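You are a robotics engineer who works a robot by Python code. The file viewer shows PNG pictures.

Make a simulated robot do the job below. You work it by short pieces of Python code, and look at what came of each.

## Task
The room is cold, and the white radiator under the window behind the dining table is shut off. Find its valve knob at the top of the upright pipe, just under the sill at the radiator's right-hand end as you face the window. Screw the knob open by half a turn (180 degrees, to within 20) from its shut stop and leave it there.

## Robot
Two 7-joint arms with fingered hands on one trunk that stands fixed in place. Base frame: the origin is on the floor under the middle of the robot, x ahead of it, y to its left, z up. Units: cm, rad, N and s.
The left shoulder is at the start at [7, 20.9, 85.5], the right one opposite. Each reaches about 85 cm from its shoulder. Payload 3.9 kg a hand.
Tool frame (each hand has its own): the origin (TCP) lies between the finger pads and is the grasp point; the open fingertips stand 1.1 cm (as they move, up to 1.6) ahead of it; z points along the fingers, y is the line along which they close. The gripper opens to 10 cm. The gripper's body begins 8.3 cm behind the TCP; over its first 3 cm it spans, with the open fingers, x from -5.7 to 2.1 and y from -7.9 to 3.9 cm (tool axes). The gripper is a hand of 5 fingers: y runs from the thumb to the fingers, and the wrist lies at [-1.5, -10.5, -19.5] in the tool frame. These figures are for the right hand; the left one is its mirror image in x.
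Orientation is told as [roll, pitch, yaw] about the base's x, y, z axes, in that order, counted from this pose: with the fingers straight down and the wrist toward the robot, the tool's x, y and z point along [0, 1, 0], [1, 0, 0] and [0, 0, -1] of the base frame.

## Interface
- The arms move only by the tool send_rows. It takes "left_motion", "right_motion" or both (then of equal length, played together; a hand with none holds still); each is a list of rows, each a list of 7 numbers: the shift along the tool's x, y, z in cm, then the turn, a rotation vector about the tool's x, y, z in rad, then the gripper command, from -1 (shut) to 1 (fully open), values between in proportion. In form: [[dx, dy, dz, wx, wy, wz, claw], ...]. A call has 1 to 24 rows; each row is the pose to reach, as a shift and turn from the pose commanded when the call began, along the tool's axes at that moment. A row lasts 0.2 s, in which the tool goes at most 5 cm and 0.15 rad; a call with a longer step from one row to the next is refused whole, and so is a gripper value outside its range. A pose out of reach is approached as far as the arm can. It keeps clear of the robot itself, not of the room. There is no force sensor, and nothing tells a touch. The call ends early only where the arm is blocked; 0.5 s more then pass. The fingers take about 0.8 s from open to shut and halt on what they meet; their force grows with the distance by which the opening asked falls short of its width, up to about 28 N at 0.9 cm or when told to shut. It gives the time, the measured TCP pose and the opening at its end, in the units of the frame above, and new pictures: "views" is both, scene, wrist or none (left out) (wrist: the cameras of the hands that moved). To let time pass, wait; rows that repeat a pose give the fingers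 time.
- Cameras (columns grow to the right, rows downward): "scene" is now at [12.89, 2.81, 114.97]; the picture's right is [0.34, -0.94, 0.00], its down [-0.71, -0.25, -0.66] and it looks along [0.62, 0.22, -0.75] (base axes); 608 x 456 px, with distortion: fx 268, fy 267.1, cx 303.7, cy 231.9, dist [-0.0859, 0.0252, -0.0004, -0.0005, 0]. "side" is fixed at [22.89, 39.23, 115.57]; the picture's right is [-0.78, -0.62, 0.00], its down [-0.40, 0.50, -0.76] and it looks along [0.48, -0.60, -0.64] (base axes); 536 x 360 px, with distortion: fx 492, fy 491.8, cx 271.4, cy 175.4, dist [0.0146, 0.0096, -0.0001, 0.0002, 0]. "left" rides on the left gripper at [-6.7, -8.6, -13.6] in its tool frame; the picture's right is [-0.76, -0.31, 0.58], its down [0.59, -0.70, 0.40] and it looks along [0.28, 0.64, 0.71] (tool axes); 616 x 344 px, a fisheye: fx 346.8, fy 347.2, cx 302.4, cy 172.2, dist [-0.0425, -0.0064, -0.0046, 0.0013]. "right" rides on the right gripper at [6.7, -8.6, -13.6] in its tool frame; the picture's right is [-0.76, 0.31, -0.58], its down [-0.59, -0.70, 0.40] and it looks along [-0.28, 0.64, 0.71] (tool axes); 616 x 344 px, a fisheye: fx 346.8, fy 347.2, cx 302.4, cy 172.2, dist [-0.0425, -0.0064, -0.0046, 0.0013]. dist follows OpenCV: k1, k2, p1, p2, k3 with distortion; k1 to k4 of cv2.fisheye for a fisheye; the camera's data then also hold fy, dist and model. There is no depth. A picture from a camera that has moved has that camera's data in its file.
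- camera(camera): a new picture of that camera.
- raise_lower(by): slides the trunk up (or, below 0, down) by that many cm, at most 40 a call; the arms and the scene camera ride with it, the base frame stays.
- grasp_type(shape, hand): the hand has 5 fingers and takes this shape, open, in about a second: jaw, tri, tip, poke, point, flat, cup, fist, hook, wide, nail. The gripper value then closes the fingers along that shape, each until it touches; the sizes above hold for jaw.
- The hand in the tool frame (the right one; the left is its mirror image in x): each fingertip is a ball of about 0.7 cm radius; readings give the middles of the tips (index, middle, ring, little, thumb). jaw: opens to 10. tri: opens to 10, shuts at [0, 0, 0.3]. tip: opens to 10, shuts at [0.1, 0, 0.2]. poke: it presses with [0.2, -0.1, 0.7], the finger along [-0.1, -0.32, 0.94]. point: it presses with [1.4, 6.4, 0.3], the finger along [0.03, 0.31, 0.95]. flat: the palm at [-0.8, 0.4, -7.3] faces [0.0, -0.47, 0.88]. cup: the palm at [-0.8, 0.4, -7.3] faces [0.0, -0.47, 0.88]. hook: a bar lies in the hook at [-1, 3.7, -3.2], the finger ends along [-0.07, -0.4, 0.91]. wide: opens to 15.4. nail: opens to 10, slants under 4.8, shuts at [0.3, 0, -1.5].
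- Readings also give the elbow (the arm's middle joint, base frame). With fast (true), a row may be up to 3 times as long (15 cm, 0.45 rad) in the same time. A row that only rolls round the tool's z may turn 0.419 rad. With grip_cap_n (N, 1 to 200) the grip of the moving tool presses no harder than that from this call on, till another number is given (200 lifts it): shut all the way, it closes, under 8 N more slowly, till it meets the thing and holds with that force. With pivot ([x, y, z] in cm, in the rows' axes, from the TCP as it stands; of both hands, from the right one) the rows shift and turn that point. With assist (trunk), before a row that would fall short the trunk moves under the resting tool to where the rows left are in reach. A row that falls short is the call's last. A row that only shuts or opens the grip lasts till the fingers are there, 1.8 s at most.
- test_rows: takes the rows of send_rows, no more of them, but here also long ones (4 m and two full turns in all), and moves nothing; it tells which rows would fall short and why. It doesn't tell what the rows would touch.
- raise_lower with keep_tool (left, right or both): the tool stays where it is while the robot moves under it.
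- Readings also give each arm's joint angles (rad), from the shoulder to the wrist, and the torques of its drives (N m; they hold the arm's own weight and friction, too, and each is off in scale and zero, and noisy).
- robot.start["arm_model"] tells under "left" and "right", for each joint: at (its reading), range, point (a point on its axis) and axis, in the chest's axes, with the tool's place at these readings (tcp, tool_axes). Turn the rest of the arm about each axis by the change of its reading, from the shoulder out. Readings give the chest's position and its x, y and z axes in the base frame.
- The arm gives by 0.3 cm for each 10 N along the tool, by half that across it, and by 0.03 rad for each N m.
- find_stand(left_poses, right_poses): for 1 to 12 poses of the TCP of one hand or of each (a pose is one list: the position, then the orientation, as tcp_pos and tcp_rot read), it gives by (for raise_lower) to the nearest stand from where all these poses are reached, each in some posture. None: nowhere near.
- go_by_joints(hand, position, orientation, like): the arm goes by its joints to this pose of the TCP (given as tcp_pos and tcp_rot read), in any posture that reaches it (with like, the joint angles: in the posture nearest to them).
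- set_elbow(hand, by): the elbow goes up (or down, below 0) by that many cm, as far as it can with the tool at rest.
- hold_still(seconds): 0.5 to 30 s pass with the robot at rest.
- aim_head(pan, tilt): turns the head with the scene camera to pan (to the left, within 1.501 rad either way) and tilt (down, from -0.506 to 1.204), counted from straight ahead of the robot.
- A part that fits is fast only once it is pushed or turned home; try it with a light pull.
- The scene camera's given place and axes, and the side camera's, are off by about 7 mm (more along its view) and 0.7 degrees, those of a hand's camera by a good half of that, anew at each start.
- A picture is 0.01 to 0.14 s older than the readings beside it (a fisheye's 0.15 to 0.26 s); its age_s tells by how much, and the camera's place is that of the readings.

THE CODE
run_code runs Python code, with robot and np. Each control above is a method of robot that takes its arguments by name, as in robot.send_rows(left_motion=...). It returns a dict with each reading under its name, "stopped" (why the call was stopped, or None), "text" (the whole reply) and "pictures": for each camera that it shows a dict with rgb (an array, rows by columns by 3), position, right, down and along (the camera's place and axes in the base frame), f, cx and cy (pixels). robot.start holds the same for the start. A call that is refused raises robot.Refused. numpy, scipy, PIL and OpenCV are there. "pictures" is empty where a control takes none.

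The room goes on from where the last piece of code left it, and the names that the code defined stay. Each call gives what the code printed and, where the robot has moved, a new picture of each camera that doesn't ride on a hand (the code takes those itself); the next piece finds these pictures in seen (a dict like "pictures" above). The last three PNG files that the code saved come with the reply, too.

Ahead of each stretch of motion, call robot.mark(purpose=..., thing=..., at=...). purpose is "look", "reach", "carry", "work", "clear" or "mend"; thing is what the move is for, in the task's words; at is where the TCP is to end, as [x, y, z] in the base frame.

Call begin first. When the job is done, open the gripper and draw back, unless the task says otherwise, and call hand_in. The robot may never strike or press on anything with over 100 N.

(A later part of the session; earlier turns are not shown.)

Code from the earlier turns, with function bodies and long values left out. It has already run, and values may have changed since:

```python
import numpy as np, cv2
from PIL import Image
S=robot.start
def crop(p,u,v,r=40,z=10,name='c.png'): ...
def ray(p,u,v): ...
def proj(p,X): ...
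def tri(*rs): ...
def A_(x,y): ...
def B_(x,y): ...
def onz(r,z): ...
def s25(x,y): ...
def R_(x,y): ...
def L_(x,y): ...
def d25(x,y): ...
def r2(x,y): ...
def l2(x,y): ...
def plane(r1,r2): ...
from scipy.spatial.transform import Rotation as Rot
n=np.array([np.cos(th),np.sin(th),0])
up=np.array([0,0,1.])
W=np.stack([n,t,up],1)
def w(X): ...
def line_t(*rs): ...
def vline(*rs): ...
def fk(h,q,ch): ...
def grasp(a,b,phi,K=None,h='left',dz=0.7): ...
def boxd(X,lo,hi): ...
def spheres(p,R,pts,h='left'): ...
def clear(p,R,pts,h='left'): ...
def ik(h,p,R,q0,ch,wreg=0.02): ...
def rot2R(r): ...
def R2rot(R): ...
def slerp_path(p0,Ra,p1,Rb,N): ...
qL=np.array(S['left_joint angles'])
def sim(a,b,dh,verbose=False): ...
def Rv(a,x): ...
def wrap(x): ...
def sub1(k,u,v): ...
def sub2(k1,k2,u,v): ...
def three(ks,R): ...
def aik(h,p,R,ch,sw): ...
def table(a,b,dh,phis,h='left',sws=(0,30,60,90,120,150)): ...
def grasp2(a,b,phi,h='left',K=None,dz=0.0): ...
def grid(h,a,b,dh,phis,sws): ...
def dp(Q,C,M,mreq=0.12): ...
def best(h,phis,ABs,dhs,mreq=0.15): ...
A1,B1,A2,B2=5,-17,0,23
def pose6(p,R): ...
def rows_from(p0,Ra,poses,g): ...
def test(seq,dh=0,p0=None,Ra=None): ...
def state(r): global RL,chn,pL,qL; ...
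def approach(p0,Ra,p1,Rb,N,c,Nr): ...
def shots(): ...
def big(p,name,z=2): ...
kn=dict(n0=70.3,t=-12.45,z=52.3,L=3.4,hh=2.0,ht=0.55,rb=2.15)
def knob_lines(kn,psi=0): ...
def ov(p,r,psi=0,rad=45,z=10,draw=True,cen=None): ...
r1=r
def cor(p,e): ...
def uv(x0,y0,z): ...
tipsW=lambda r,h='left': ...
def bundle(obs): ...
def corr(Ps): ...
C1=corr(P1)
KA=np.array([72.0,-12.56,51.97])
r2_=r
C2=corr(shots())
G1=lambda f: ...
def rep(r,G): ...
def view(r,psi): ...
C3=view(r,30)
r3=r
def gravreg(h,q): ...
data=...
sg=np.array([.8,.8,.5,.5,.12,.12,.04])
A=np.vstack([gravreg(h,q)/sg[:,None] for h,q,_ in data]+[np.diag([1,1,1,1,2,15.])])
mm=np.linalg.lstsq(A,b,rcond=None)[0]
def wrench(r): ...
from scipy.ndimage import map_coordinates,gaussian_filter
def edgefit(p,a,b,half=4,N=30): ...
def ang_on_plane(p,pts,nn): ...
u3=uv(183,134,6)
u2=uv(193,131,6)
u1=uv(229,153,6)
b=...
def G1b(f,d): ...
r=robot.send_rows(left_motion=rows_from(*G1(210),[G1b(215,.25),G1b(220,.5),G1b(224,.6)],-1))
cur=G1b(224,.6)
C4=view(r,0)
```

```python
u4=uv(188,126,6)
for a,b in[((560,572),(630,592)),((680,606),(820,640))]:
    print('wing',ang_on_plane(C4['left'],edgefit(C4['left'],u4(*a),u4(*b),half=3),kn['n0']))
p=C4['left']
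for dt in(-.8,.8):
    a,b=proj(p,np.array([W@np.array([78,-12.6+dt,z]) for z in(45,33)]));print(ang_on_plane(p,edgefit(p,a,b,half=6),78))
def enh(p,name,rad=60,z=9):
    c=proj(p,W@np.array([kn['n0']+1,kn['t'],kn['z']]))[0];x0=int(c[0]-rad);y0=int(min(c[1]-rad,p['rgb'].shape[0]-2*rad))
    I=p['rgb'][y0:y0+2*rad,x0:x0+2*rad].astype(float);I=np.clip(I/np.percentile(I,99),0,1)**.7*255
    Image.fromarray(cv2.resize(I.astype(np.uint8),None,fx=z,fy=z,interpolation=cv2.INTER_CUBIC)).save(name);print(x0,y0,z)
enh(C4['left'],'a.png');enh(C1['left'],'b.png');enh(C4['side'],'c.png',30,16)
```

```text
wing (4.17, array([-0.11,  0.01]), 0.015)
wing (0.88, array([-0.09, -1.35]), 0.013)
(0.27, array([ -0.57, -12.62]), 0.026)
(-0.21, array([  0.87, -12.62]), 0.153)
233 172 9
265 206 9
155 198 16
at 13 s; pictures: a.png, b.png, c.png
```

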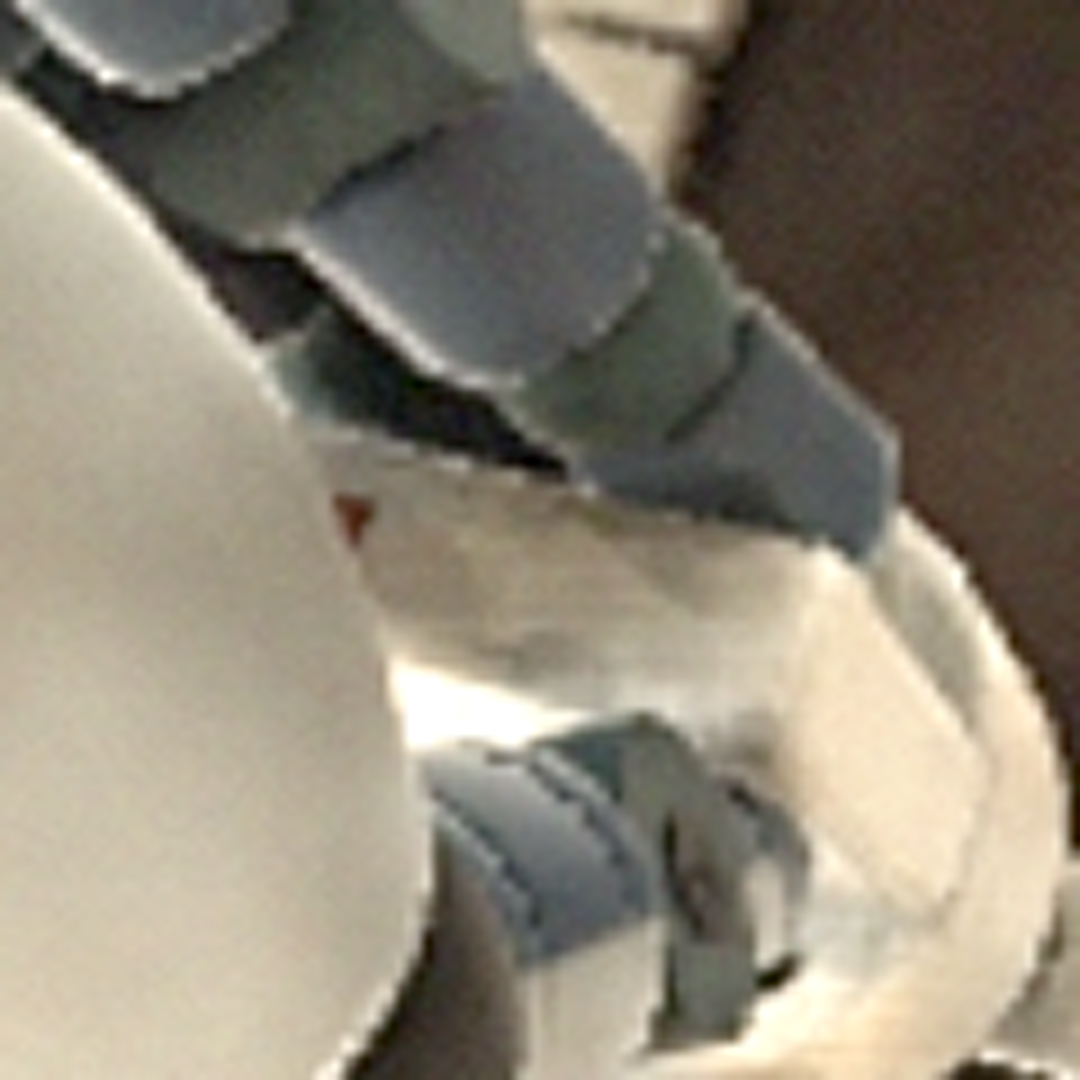

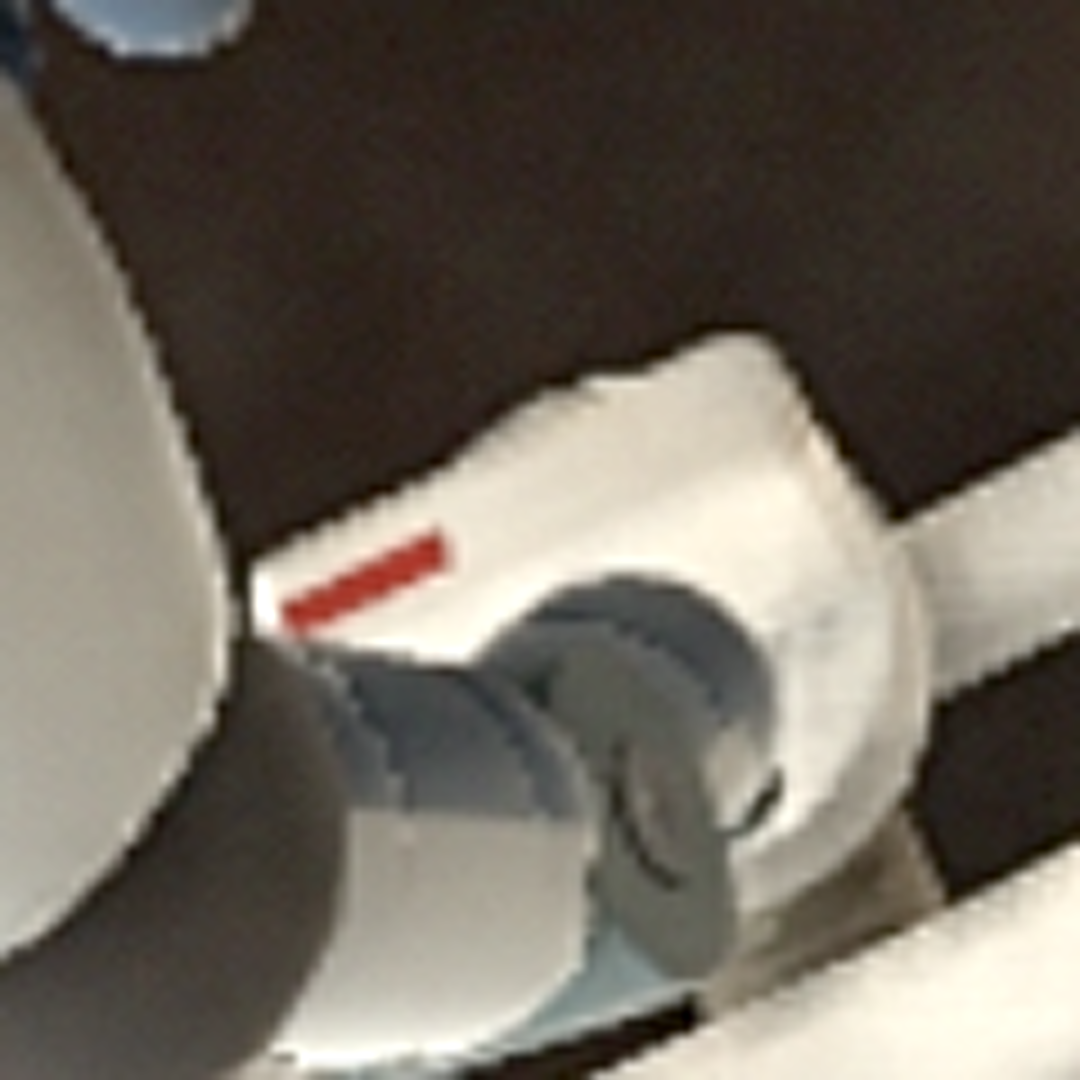

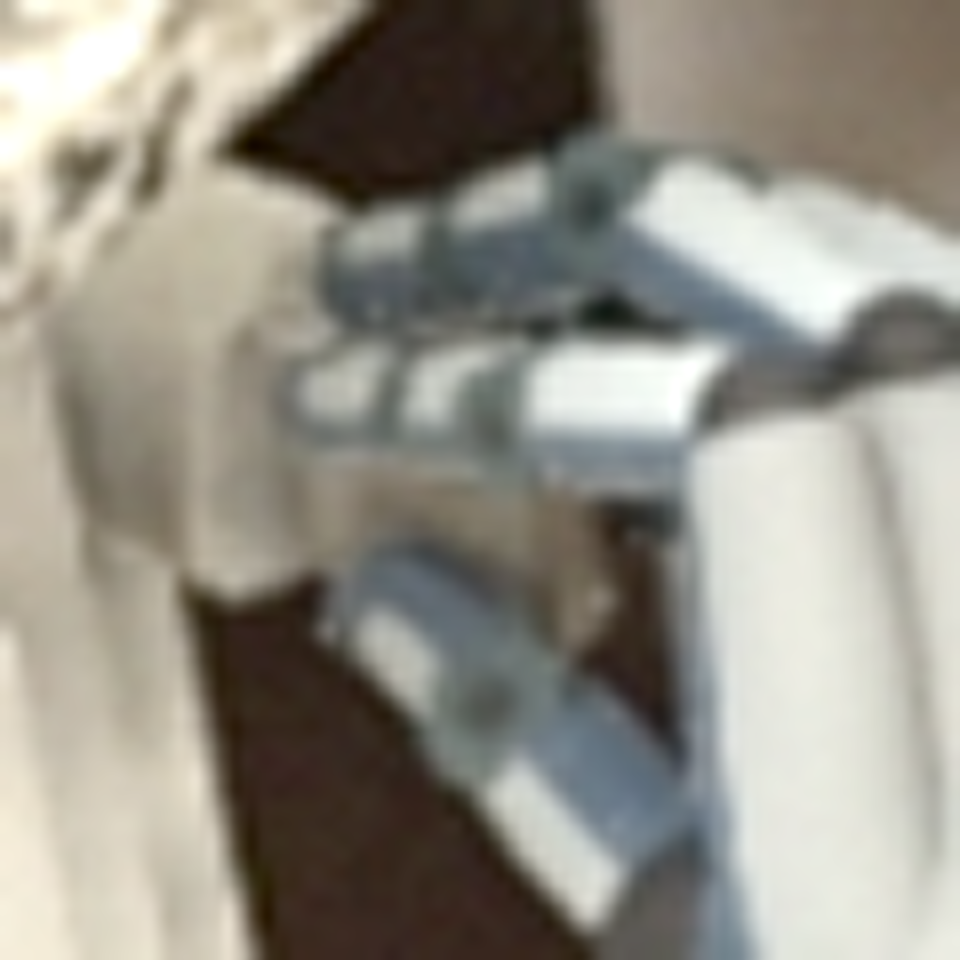

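```python
Gz=lambda f,dz:grasp(A1,B1,f,KA,dz=dz)
path=[Gz(217,1.1),Gz(209,.7),Gz(201,.2),Gz(193,-.4),Gz(185,-1.0),Gz(180,-1.3),Gz(180,-1.3),Gz(174,-1.3),Gz(166,-1.3),Gz(160,-1.3)]
g=[-.6,-.4,-.4,-.4,-.4,-.5,-1,-1,-1,-1]
print(test(path,0,*cur))
q=qL.copy()
for p,R in path:
    q,e=ik('left',p,R,q,chn,.01);_,_,pts,_=fk('left',q,chn);print(min(clear(p,R,pts).items(),key=lambda x:x[1]),end=' ')
robot.mark(purpose="mend",thing="valve knob",at=[float(x) for x in path[-1][0]])
r=robot.send_rows(left_motion=rows_from(*cur,path,g));state(r);cur=path[-1]
rep(r,cur);wrench(r);print(w(tipsW(r))-[kn['n0'],kn['t'],kn['z']]);r5=r;C5=view(r,0)
```

```text
every row is in reach
('sill', 4.5) ('sill', 4.2) ('sill', 3.7) ('sill', 3.3) ('sill', 2.8) ('sill', 2.7) ('sill', 2.7) ('sill', 2.6) ('sill', 2.5) ('sill', 2.4) stopped None width 0.47 q [2.264, -0.281, 0.232, 1.478, 0.061, 0.464, -1.983] elbow [31.9   6.11 85.93] chest [-0.08, -0.03, 70.44]
tips [[-0.68, 1.22, 0.32], [1.02, 1.09, 0.38], [2.78, 0.49, 0.09], [4.37, 2.45, -1.13], [0.11, -0.71, 0.1]]
torque [17.38, 5.55, -1.82, -7.59, 0.4, 1.03, 0.06] [0.0, -2.618]
pos err [ 0.23 -0.16  0.18] rot err deg [-0.35 -0.1  -0.42]
{'sofa': 7.2, 'seat': 14.7, 'sill': 2.2, 'curtain': 4.2, 'table': 17.8, 'rad': 5.6}
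res [ 0.04  1.38 -1.84  0.11  0.43  0.19  0.03] F [0.99 3.43 0.1 ] M [-0.1   0.    0.06] sd [2.99 1.5  1.87 0.13 0.17 0.19]
[[ 1.85 -1.46  0.27]
 [ 2.39 -1.88  1.84]
 [ 2.57 -1.94  3.71]
 [ 2.02 -4.49  4.73]
 [ 1.72  0.04  1.73]]
origin 234 102 zoom 6
origin 155 191 zoom 10
origin 89 18 zoom 10
at 17 s; pictures: scene, side, a.png, b.png
```

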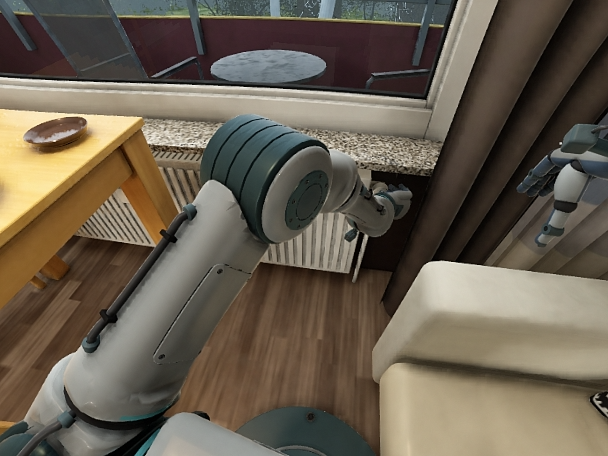

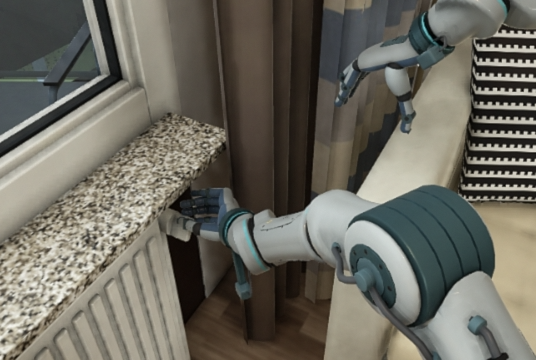

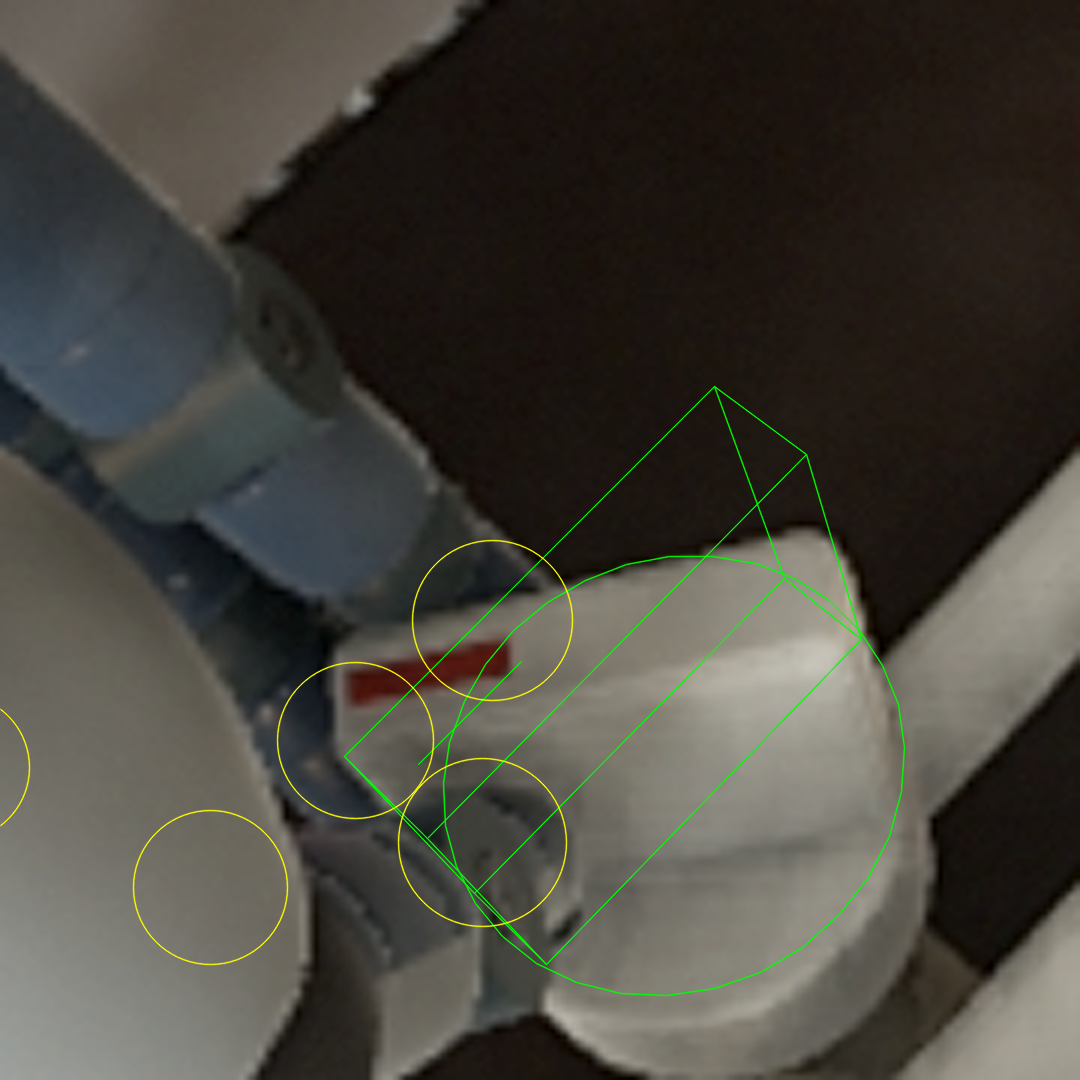

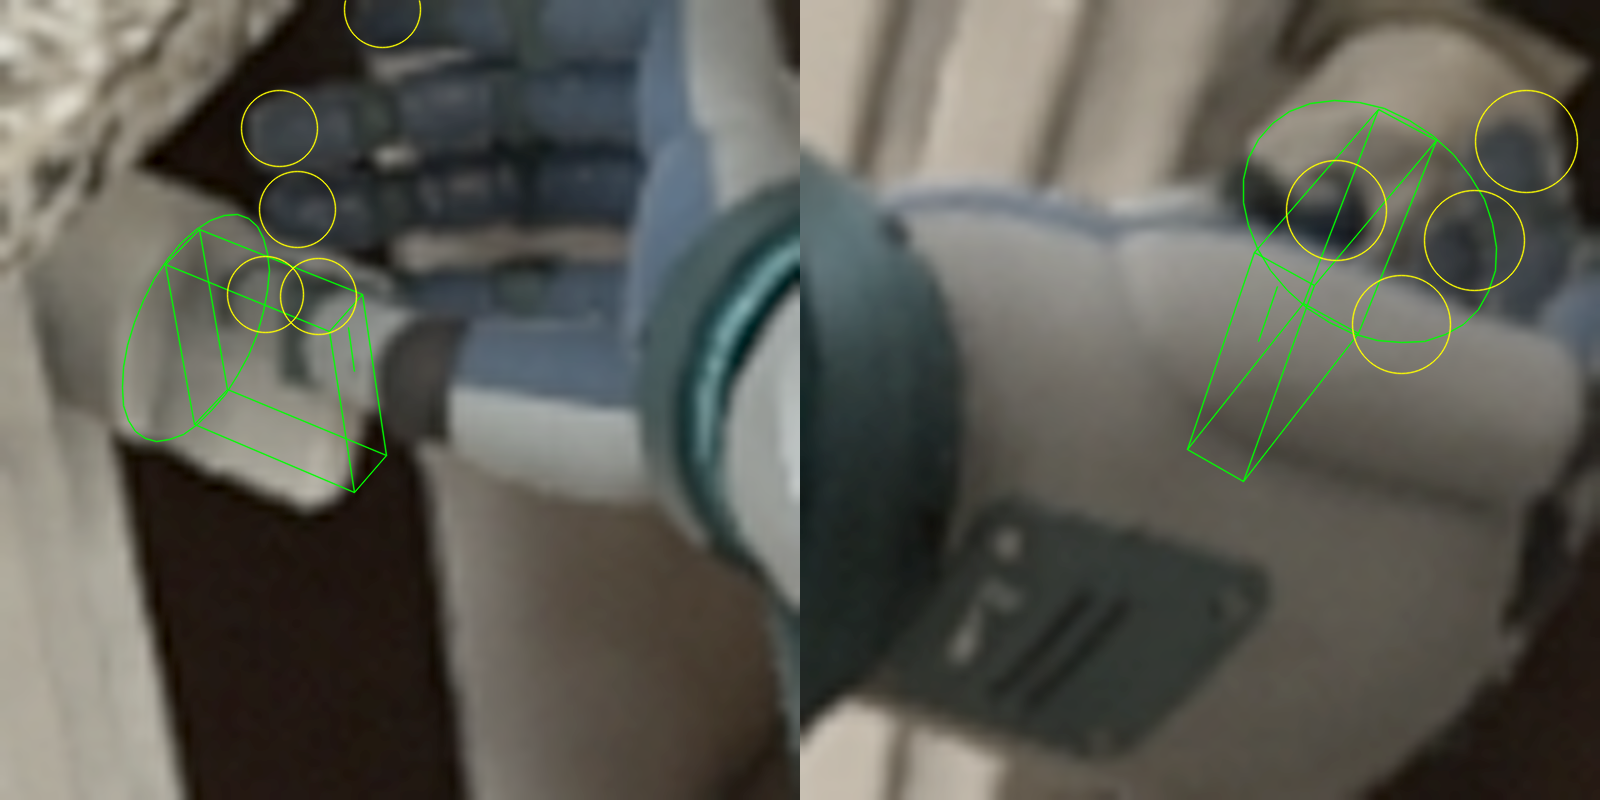

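```python
u5=uv(234,102,6)
print('wing',ang_on_plane(C5['left'],edgefit(C5['left'],u5(570,578),u5(780,532),half=3),kn['n0']))
def Gf(a,b,f,nn,dz): return grasp(a,b,f,np.array([nn,kn['t'],kn['z']]),dz=dz)
def lin(A,B,N): return [Gf(*(np.array(A)+(np.array(B)-np.array(A))*i/N)) for i in range(1,N+1)]
def model_clear(path):
    q=qL.copy();o=[]
    for p,R in path:
        q,e=ik('left',p,R,q,chn,.01);_,_,pts,_=fk('left',q,chn);o.append(min(clear(p,R,pts).items(),key=lambda x:x[1]))
    return o,q
s0=(5,-17,160,72.0,-1.3)
for e in[(3,0,130,72.1,-1.3),(2,10,125,72.1,-1.3),(0,20,122,72.2,-1.3),(0,25,115,72.2,-1.3)]:
    path=lin(s0,e,8);print(e,test(path,0,*cur),model_clear(path))
    nxt=[Gf(2,5,170,70,-.5),Gf(4,-8,230,70,-.5),Gf(5,-19,295,70,-.5),Gf(5,-19,295,72,-.5)]+[Gf(5,-19,f,72,-.5) for f in(270,240,210,180,170)]
    print('   with second stroke:',test(path+nxt,0,*cur))
```

```text
wing (-37.02, array([ 0.34, -0.75]), 0.009)
(3, 0, 130, 72.1, -1.3) every row is in reach ([('sill', 2.7), ('sill', 3.0), ('sill', 3.3), ('sill', 3.6), ('sill', 3.9), ('sill', 4.2), ('curtain', 4.3), ('curtain', 4.4)], array([ 2.23, -0.4 ,  0.17,  1.46,  0.23,  0.47, -2.6 ]))
   with second stroke: every row is in reach
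(2, 10, 125, 72.1, -1.3) every row is in reach ([('sill', 2.9), ('sill', 3.4), ('sill', 3.8), ('sill', 4.3), ('curtain', 4.5), ('sill', 4.8), ('sill', 4.8), ('sill', 4.8)], array([ 2.22, -0.4 ,  0.11,  1.5 , -0.11,  0.58, -2.49]))
   with second stroke: every row is in reach
(0, 20, 122, 72.2, -1.3) every row is in reach ([('sill', 3.1), ('sill', 3.7), ('sill', 4.2), ('sill', 4.7), ('sill', 5.0), ('sill', 5.0), ('sill', 5.0), ('sill', 4.8)], array([ 2.19, -0.39,  0.04,  1.51, -0.46,  0.69, -2.37]))
   with second stroke: every row is in reach
(0, 25, 115, 72.2, -1.3) every row is in reach ([('sill', 3.2), ('sill', 3.9), ('sill', 4.5), ('curtain', 4.9), ('sill', 5.0), ('sill', 5.0), ('sill', 4.8), ('sill', 4.6)], array([ 2.19, -0.37,  0.04,  1.5 , -0.55,  0.65, -2.43]))
   with second stroke: every row is in reach
at 17 s; pictures: scene, side
```

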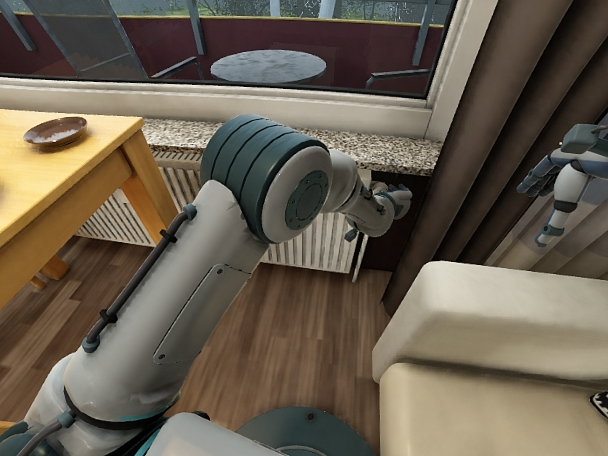

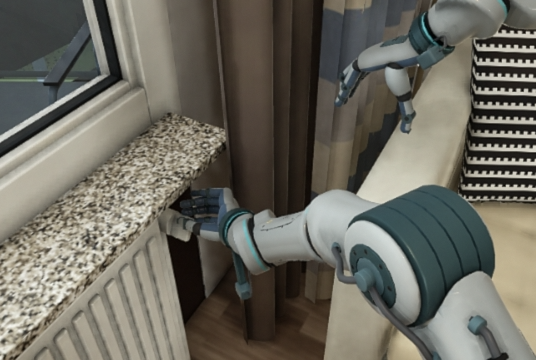

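```python
s1=(2,6,122,72.1,-1.2)
path=lin(s0,s1,7);tt=test(path,0,*cur);print(tt,model_clear(path));assert 'every row' in tt
robot.mark(purpose="work",thing="valve knob",at=[float(x) for x in path[-1][0]])
r=robot.send_rows(left_motion=rows_from(*cur,path,-1));state(r);cur=path[-1]
rep(r,cur);wrench(r);print(w(tipsW(r))-[kn['n0'],kn['t'],kn['z']]);r6=r;C6=view(r,-75)
```

```text
every row is in reach ([('sill', 2.9), ('sill', 3.4), ('sill', 3.8), ('sill', 4.2), ('curtain', 4.5), ('sill', 4.6), ('sill', 4.5)], array([ 2.23, -0.4 ,  0.15,  1.47,  0.13,  0.47, -2.68]))
stopped None width 0.36 q [2.218, -0.333, 0.213, 1.471, 0.185, 0.485, -2.829] elbow [31.78  5.03 84.32] chest [0.0, -0.01, 70.55]
tips [[-0.6, 1.27, 0.33], [1.12, 0.34, 0.04], [2.78, 0.49, 0.09], [4.37, 2.45, -1.13], [0.01, -0.69, 0.09]]
torque [15.69, 5.23, -1.5, -6.5, 0.05, 0.67, 0.01] [0.0, -3.142]
pos err [-0.    0.01  0.19] rot err deg [-0.15  0.01 -0.04]
{'sofa': 5.9, 'seat': 12.5, 'sill': 4.3, 'curtain': 5.1, 'table': 18.0, 'rad': 5.9}
res [-1.51  1.02 -1.14  0.87  0.12 -0.13 -0.  ] F [ 2.28  1.41 -2.44] M [ 0.06 -0.07 -0.04] sd [2.89 1.37 1.68 0.12 0.17 0.19]
[[ 1.95 -1.2  -0.53]
 [ 1.45 -2.13  1.14]
 [ 1.33 -3.61  1.9 ]
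 [ 0.02 -5.92  0.98]
 [ 1.58 -0.65  1.43]]
origin 210 105 zoom 6
origin 155 191 zoom 10
origin 89 19 zoom 10
at 19 s; pictures: scene, side, a.png, b.png
```

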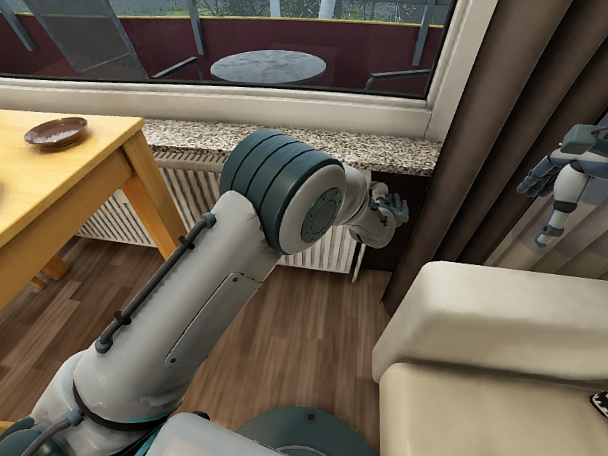

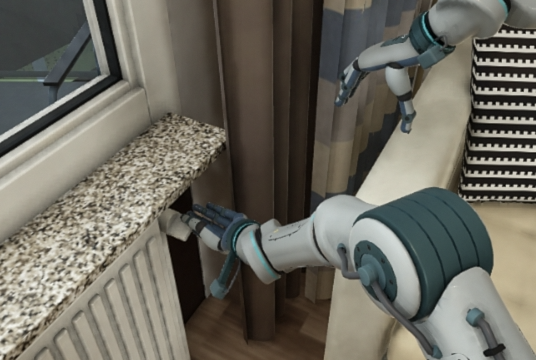

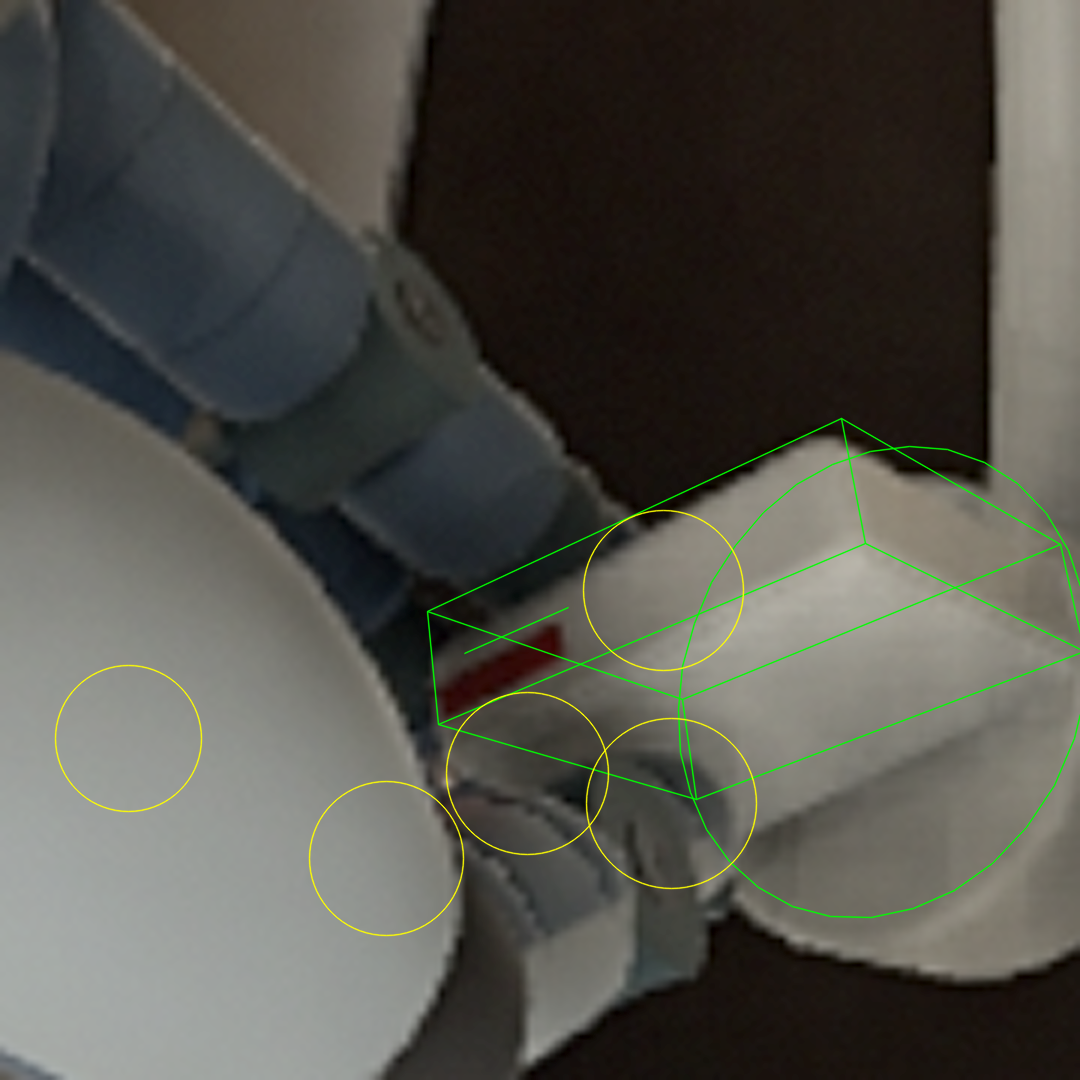

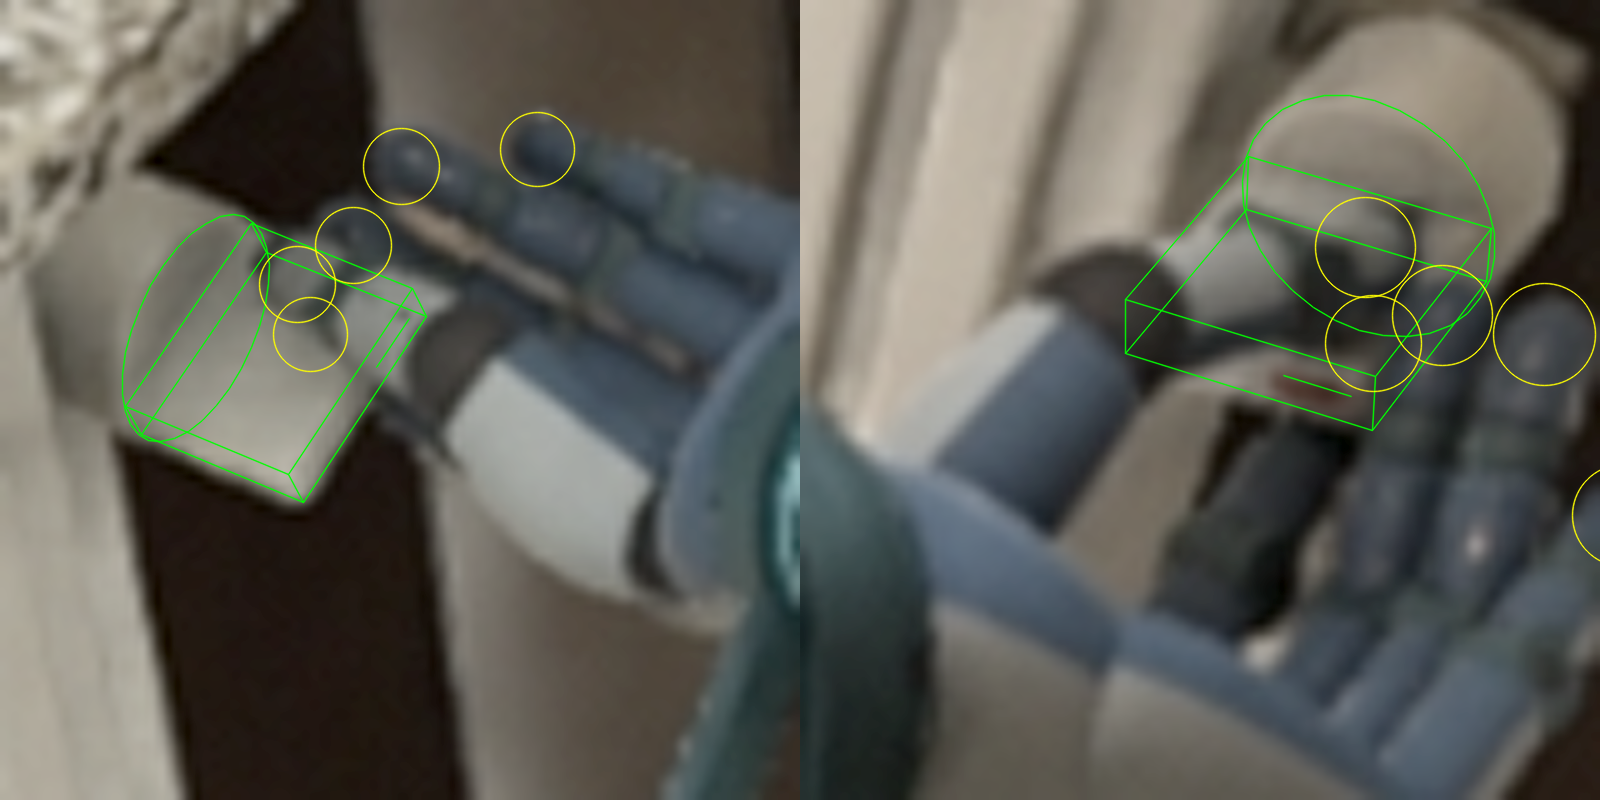

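```python
u6=uv(210,105,6)
psi=ang_on_plane(C6['left'],edgefit(C6['left'],u6(660,522),u6(800,448),half=3),kn['n0']);print(psi)
s2=(5,-18,287,72.0,-0.3)
N=22;path=[cur];g=[-.1]
nn=np.r_[[71.3,70.4,69.9],np.full(N-7,69.7),[70.2,71.0,71.7,72.0]]
fr=np.r_[.5,np.ones(N-3),.8,.4].cumsum();fr/=fr[-1]
for f,x in zip(fr,nn):
    v=np.array(s1)+(np.array(s2)-np.array(s1))*f;v[3]=x;v[4]=s1[4]+(s2[4]-s1[4])*min(1,f*6);path.append(Gf(*v));g.append(0.1 if f<.9 else -.05)
print('max step',max(np.linalg.norm(Rot.from_matrix(a[1].T@b[1]).as_rotvec()) for a,b in zip(path,path[1:])))
tt=test(path,0,*cur);mc=model_clear(path);print(tt,mc);assert 'every row' in tt and min(c for _,c in mc[0])>2
robot.mark(purpose="reach",thing="valve knob",at=[float(x) for x in path[-1][0]])
r=robot.send_rows(left_motion=rows_from(*cur,path,g));state(r);cur=path[-1]
rep(r,cur);wrench(r);print(w(tipsW(r))-[kn['n0'],kn['t'],kn['z']]);r7=r;C7=view(r,-73)
```

```text
(-69.64, array([ 0.89, -0.63]), 0.007)
max step 0.1408158364293773
every row is in reach ([('sill', 4.5), ('sill', 5.0), ('curtain', 5.3), ('curtain', 5.4), ('curtain', 5.5), ('curtain', 5.6), ('curtain', 5.7), ('curtain', 5.9), ('curtain', 6.1), ('sill', 6.0), ('sill', 5.8), ('sill', 5.6), ('sill', 5.5), ('sill', 5.4), ('sill', 5.4), ('sill', 5.5), ('sill', 5.7), ('sill', 5.9), ('sill', 6.2), ('rad', 6.2), ('rad', 5.4), ('rad', 4.6), ('rad', 4.3)], array([ 1.38,  0.07,  0.82,  0.99, -1.19,  1.97, -0.94]))
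stopped None width 4.79 q [1.365, 0.087, 0.864, 0.984, -1.234, 1.955, -0.949] elbow [38.33 13.99 62.57] chest [0.04, 0.06, 70.61]
tips [[-0.61, 2.97, 0.4], [1.09, 3.07, 0.35], [2.82, 3.21, -0.03], [4.35, 3.33, -1.2], [0.04, -3.2, 0.23]]
torque [18.45, -1.0, 4.74, -3.4, -0.48, 0.12, 0.02] [2.967, -4.363]
pos err [0.08 0.09 0.12] rot err deg [-0.27 -0.31 -0.09]
{'sofa': 7.1, 'seat': 5.9, 'sill': 6.8, 'curtain': 5.9, 'table': 16.6, 'rad': 4.2}
res [ 0.29 -0.05 -1.38 -0.61  0.05 -0.07  0.02] F [ 1.09  0.28 -0.74] M [ 0.03 -0.09 -0.16] sd [1.55 1.11 0.94 0.12 0.19 0.16]
[[ 1.92  0.49  3.06]
 [ 2.41  2.08  2.68]
 [ 2.6   3.81  2.32]
 [ 1.98  5.61  1.99]
 [ 1.48 -0.53 -3.05]]
origin 214 120 zoom 6
origin 155 191 zoom 10
origin 89 19 zoom 10
at 25 s; pictures: scene, side, a.png, b.png
```

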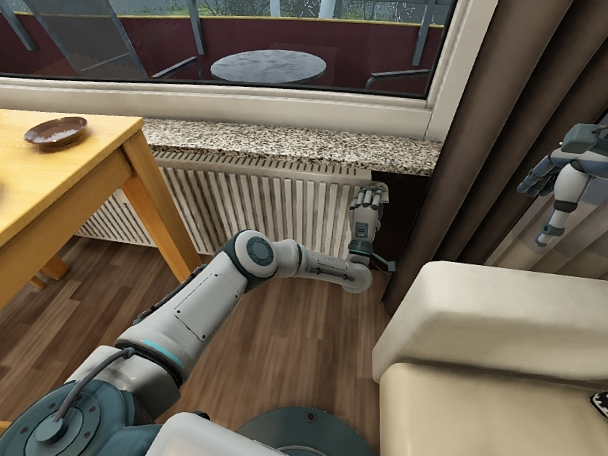

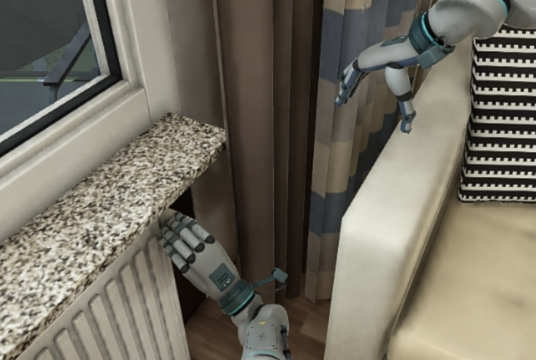

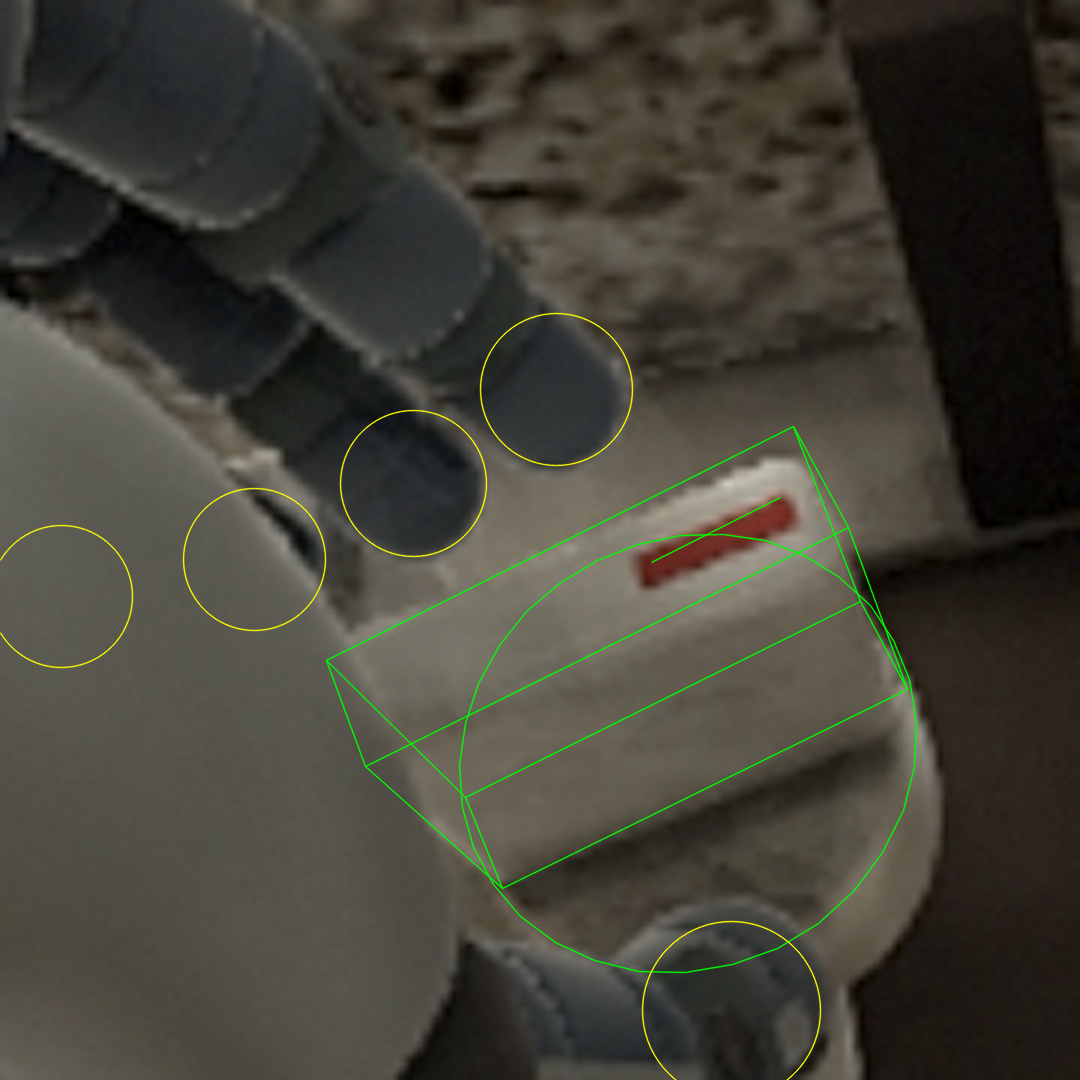

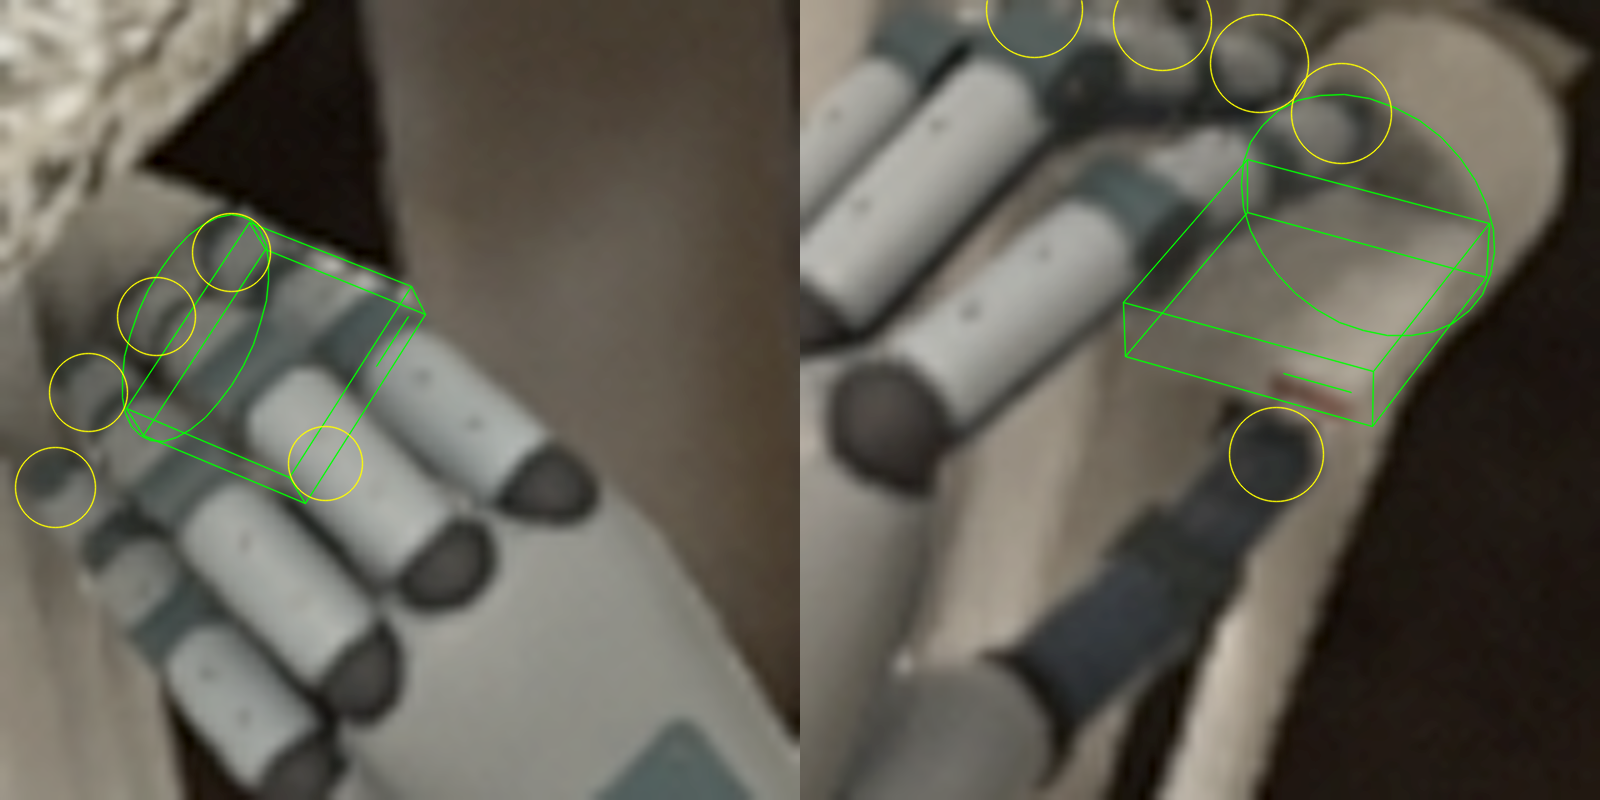

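```python
def Gf2(f,nn=71.85): return grasp(5,-18,f,np.array([nn,kn['t'],kn['z']-.1]),dz=-.3)
fs=287-np.r_[.6,np.ones(12),.5].cumsum()/13.1*106
path=[Gf2(287),Gf2(287)]+[Gf2(f) for f in fs];g=[-.3]+[-1]*(len(path)-1)
tt=test(path,0,*cur);mc=model_clear(path);print(fs,tt,mc);assert 'every row' in tt and min(c for _,c in mc[0])>2
robot.mark(purpose="work",thing="valve knob",at=[float(x) for x in path[-1][0]])
r=robot.send_rows(left_motion=rows_from(*cur,path,g));state(r);cur=path[-1]
rep(r,cur);wrench(r);print(w(tipsW(r))-[kn['n0'],kn['t'],kn['z']]);r8=r;C8=view(r,-180)
```

```text
[282.15 274.05 265.96 257.87 249.78 241.69 233.6  225.5  217.41 209.32
 201.23 193.14 185.05 181.  ] every row is in reach ([('rad', 4.4), ('rad', 4.4), ('rad', 4.4), ('rad', 4.4), ('rad', 4.4), ('rad', 4.4), ('rad', 4.5), ('sill', 4.2), ('sill', 3.9), ('sill', 3.6), ('sill', 3.5), ('sill', 3.4), ('sill', 3.3), ('sill', 3.4), ('sill', 3.5), ('sill', 3.4)], array([ 2.12,  0.04,  0.44,  1.54, -0.3 ,  0.74, -1.92]))
stopped None width 0.69 q [2.112, 0.058, 0.456, 1.541, -0.312, 0.74, -1.932] elbow [36.5  14.39 83.47] chest [-0.06, -0.02, 70.66]
tips [[-0.55, 0.93, 0.32], [1.1, 1.07, 0.54], [2.84, 0.51, 0.04], [4.33, 0.85, -1.14], [-0.02, -0.94, 0.16]]
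torque [18.96, 0.2, 4.49, -6.5, -0.48, 0.79, 0.07] [0.698, -2.967]
pos err [0.09 0.11 0.15] rot err deg [-0.19 -0.11 -0.18]
{'sofa': 10.2, 'seat': 13.4, 'sill': 3.3, 'curtain': 6.0, 'table': 16.6, 'rad': 5.8}
res [ 1.26 -1.94 -0.09 -0.16 -0.29 -0.    0.03] F [ 0.32 -1.44  0.34] M [-0.05 -0.01 -0.08] sd [2.59 1.65 1.52 0.12 0.17 0.18]
[[ 1.57 -0.8  -0.28]
 [ 2.29 -0.89  1.22]
 [ 2.31 -0.34  3.04]
 [ 1.67 -0.74  4.82]
 [ 1.43  1.06  0.29]]
origin 212 117 zoom 6
origin 155 191 zoom 10
origin 89 19 zoom 10
at 31 s; pictures: scene, side, a.png, b.png
```

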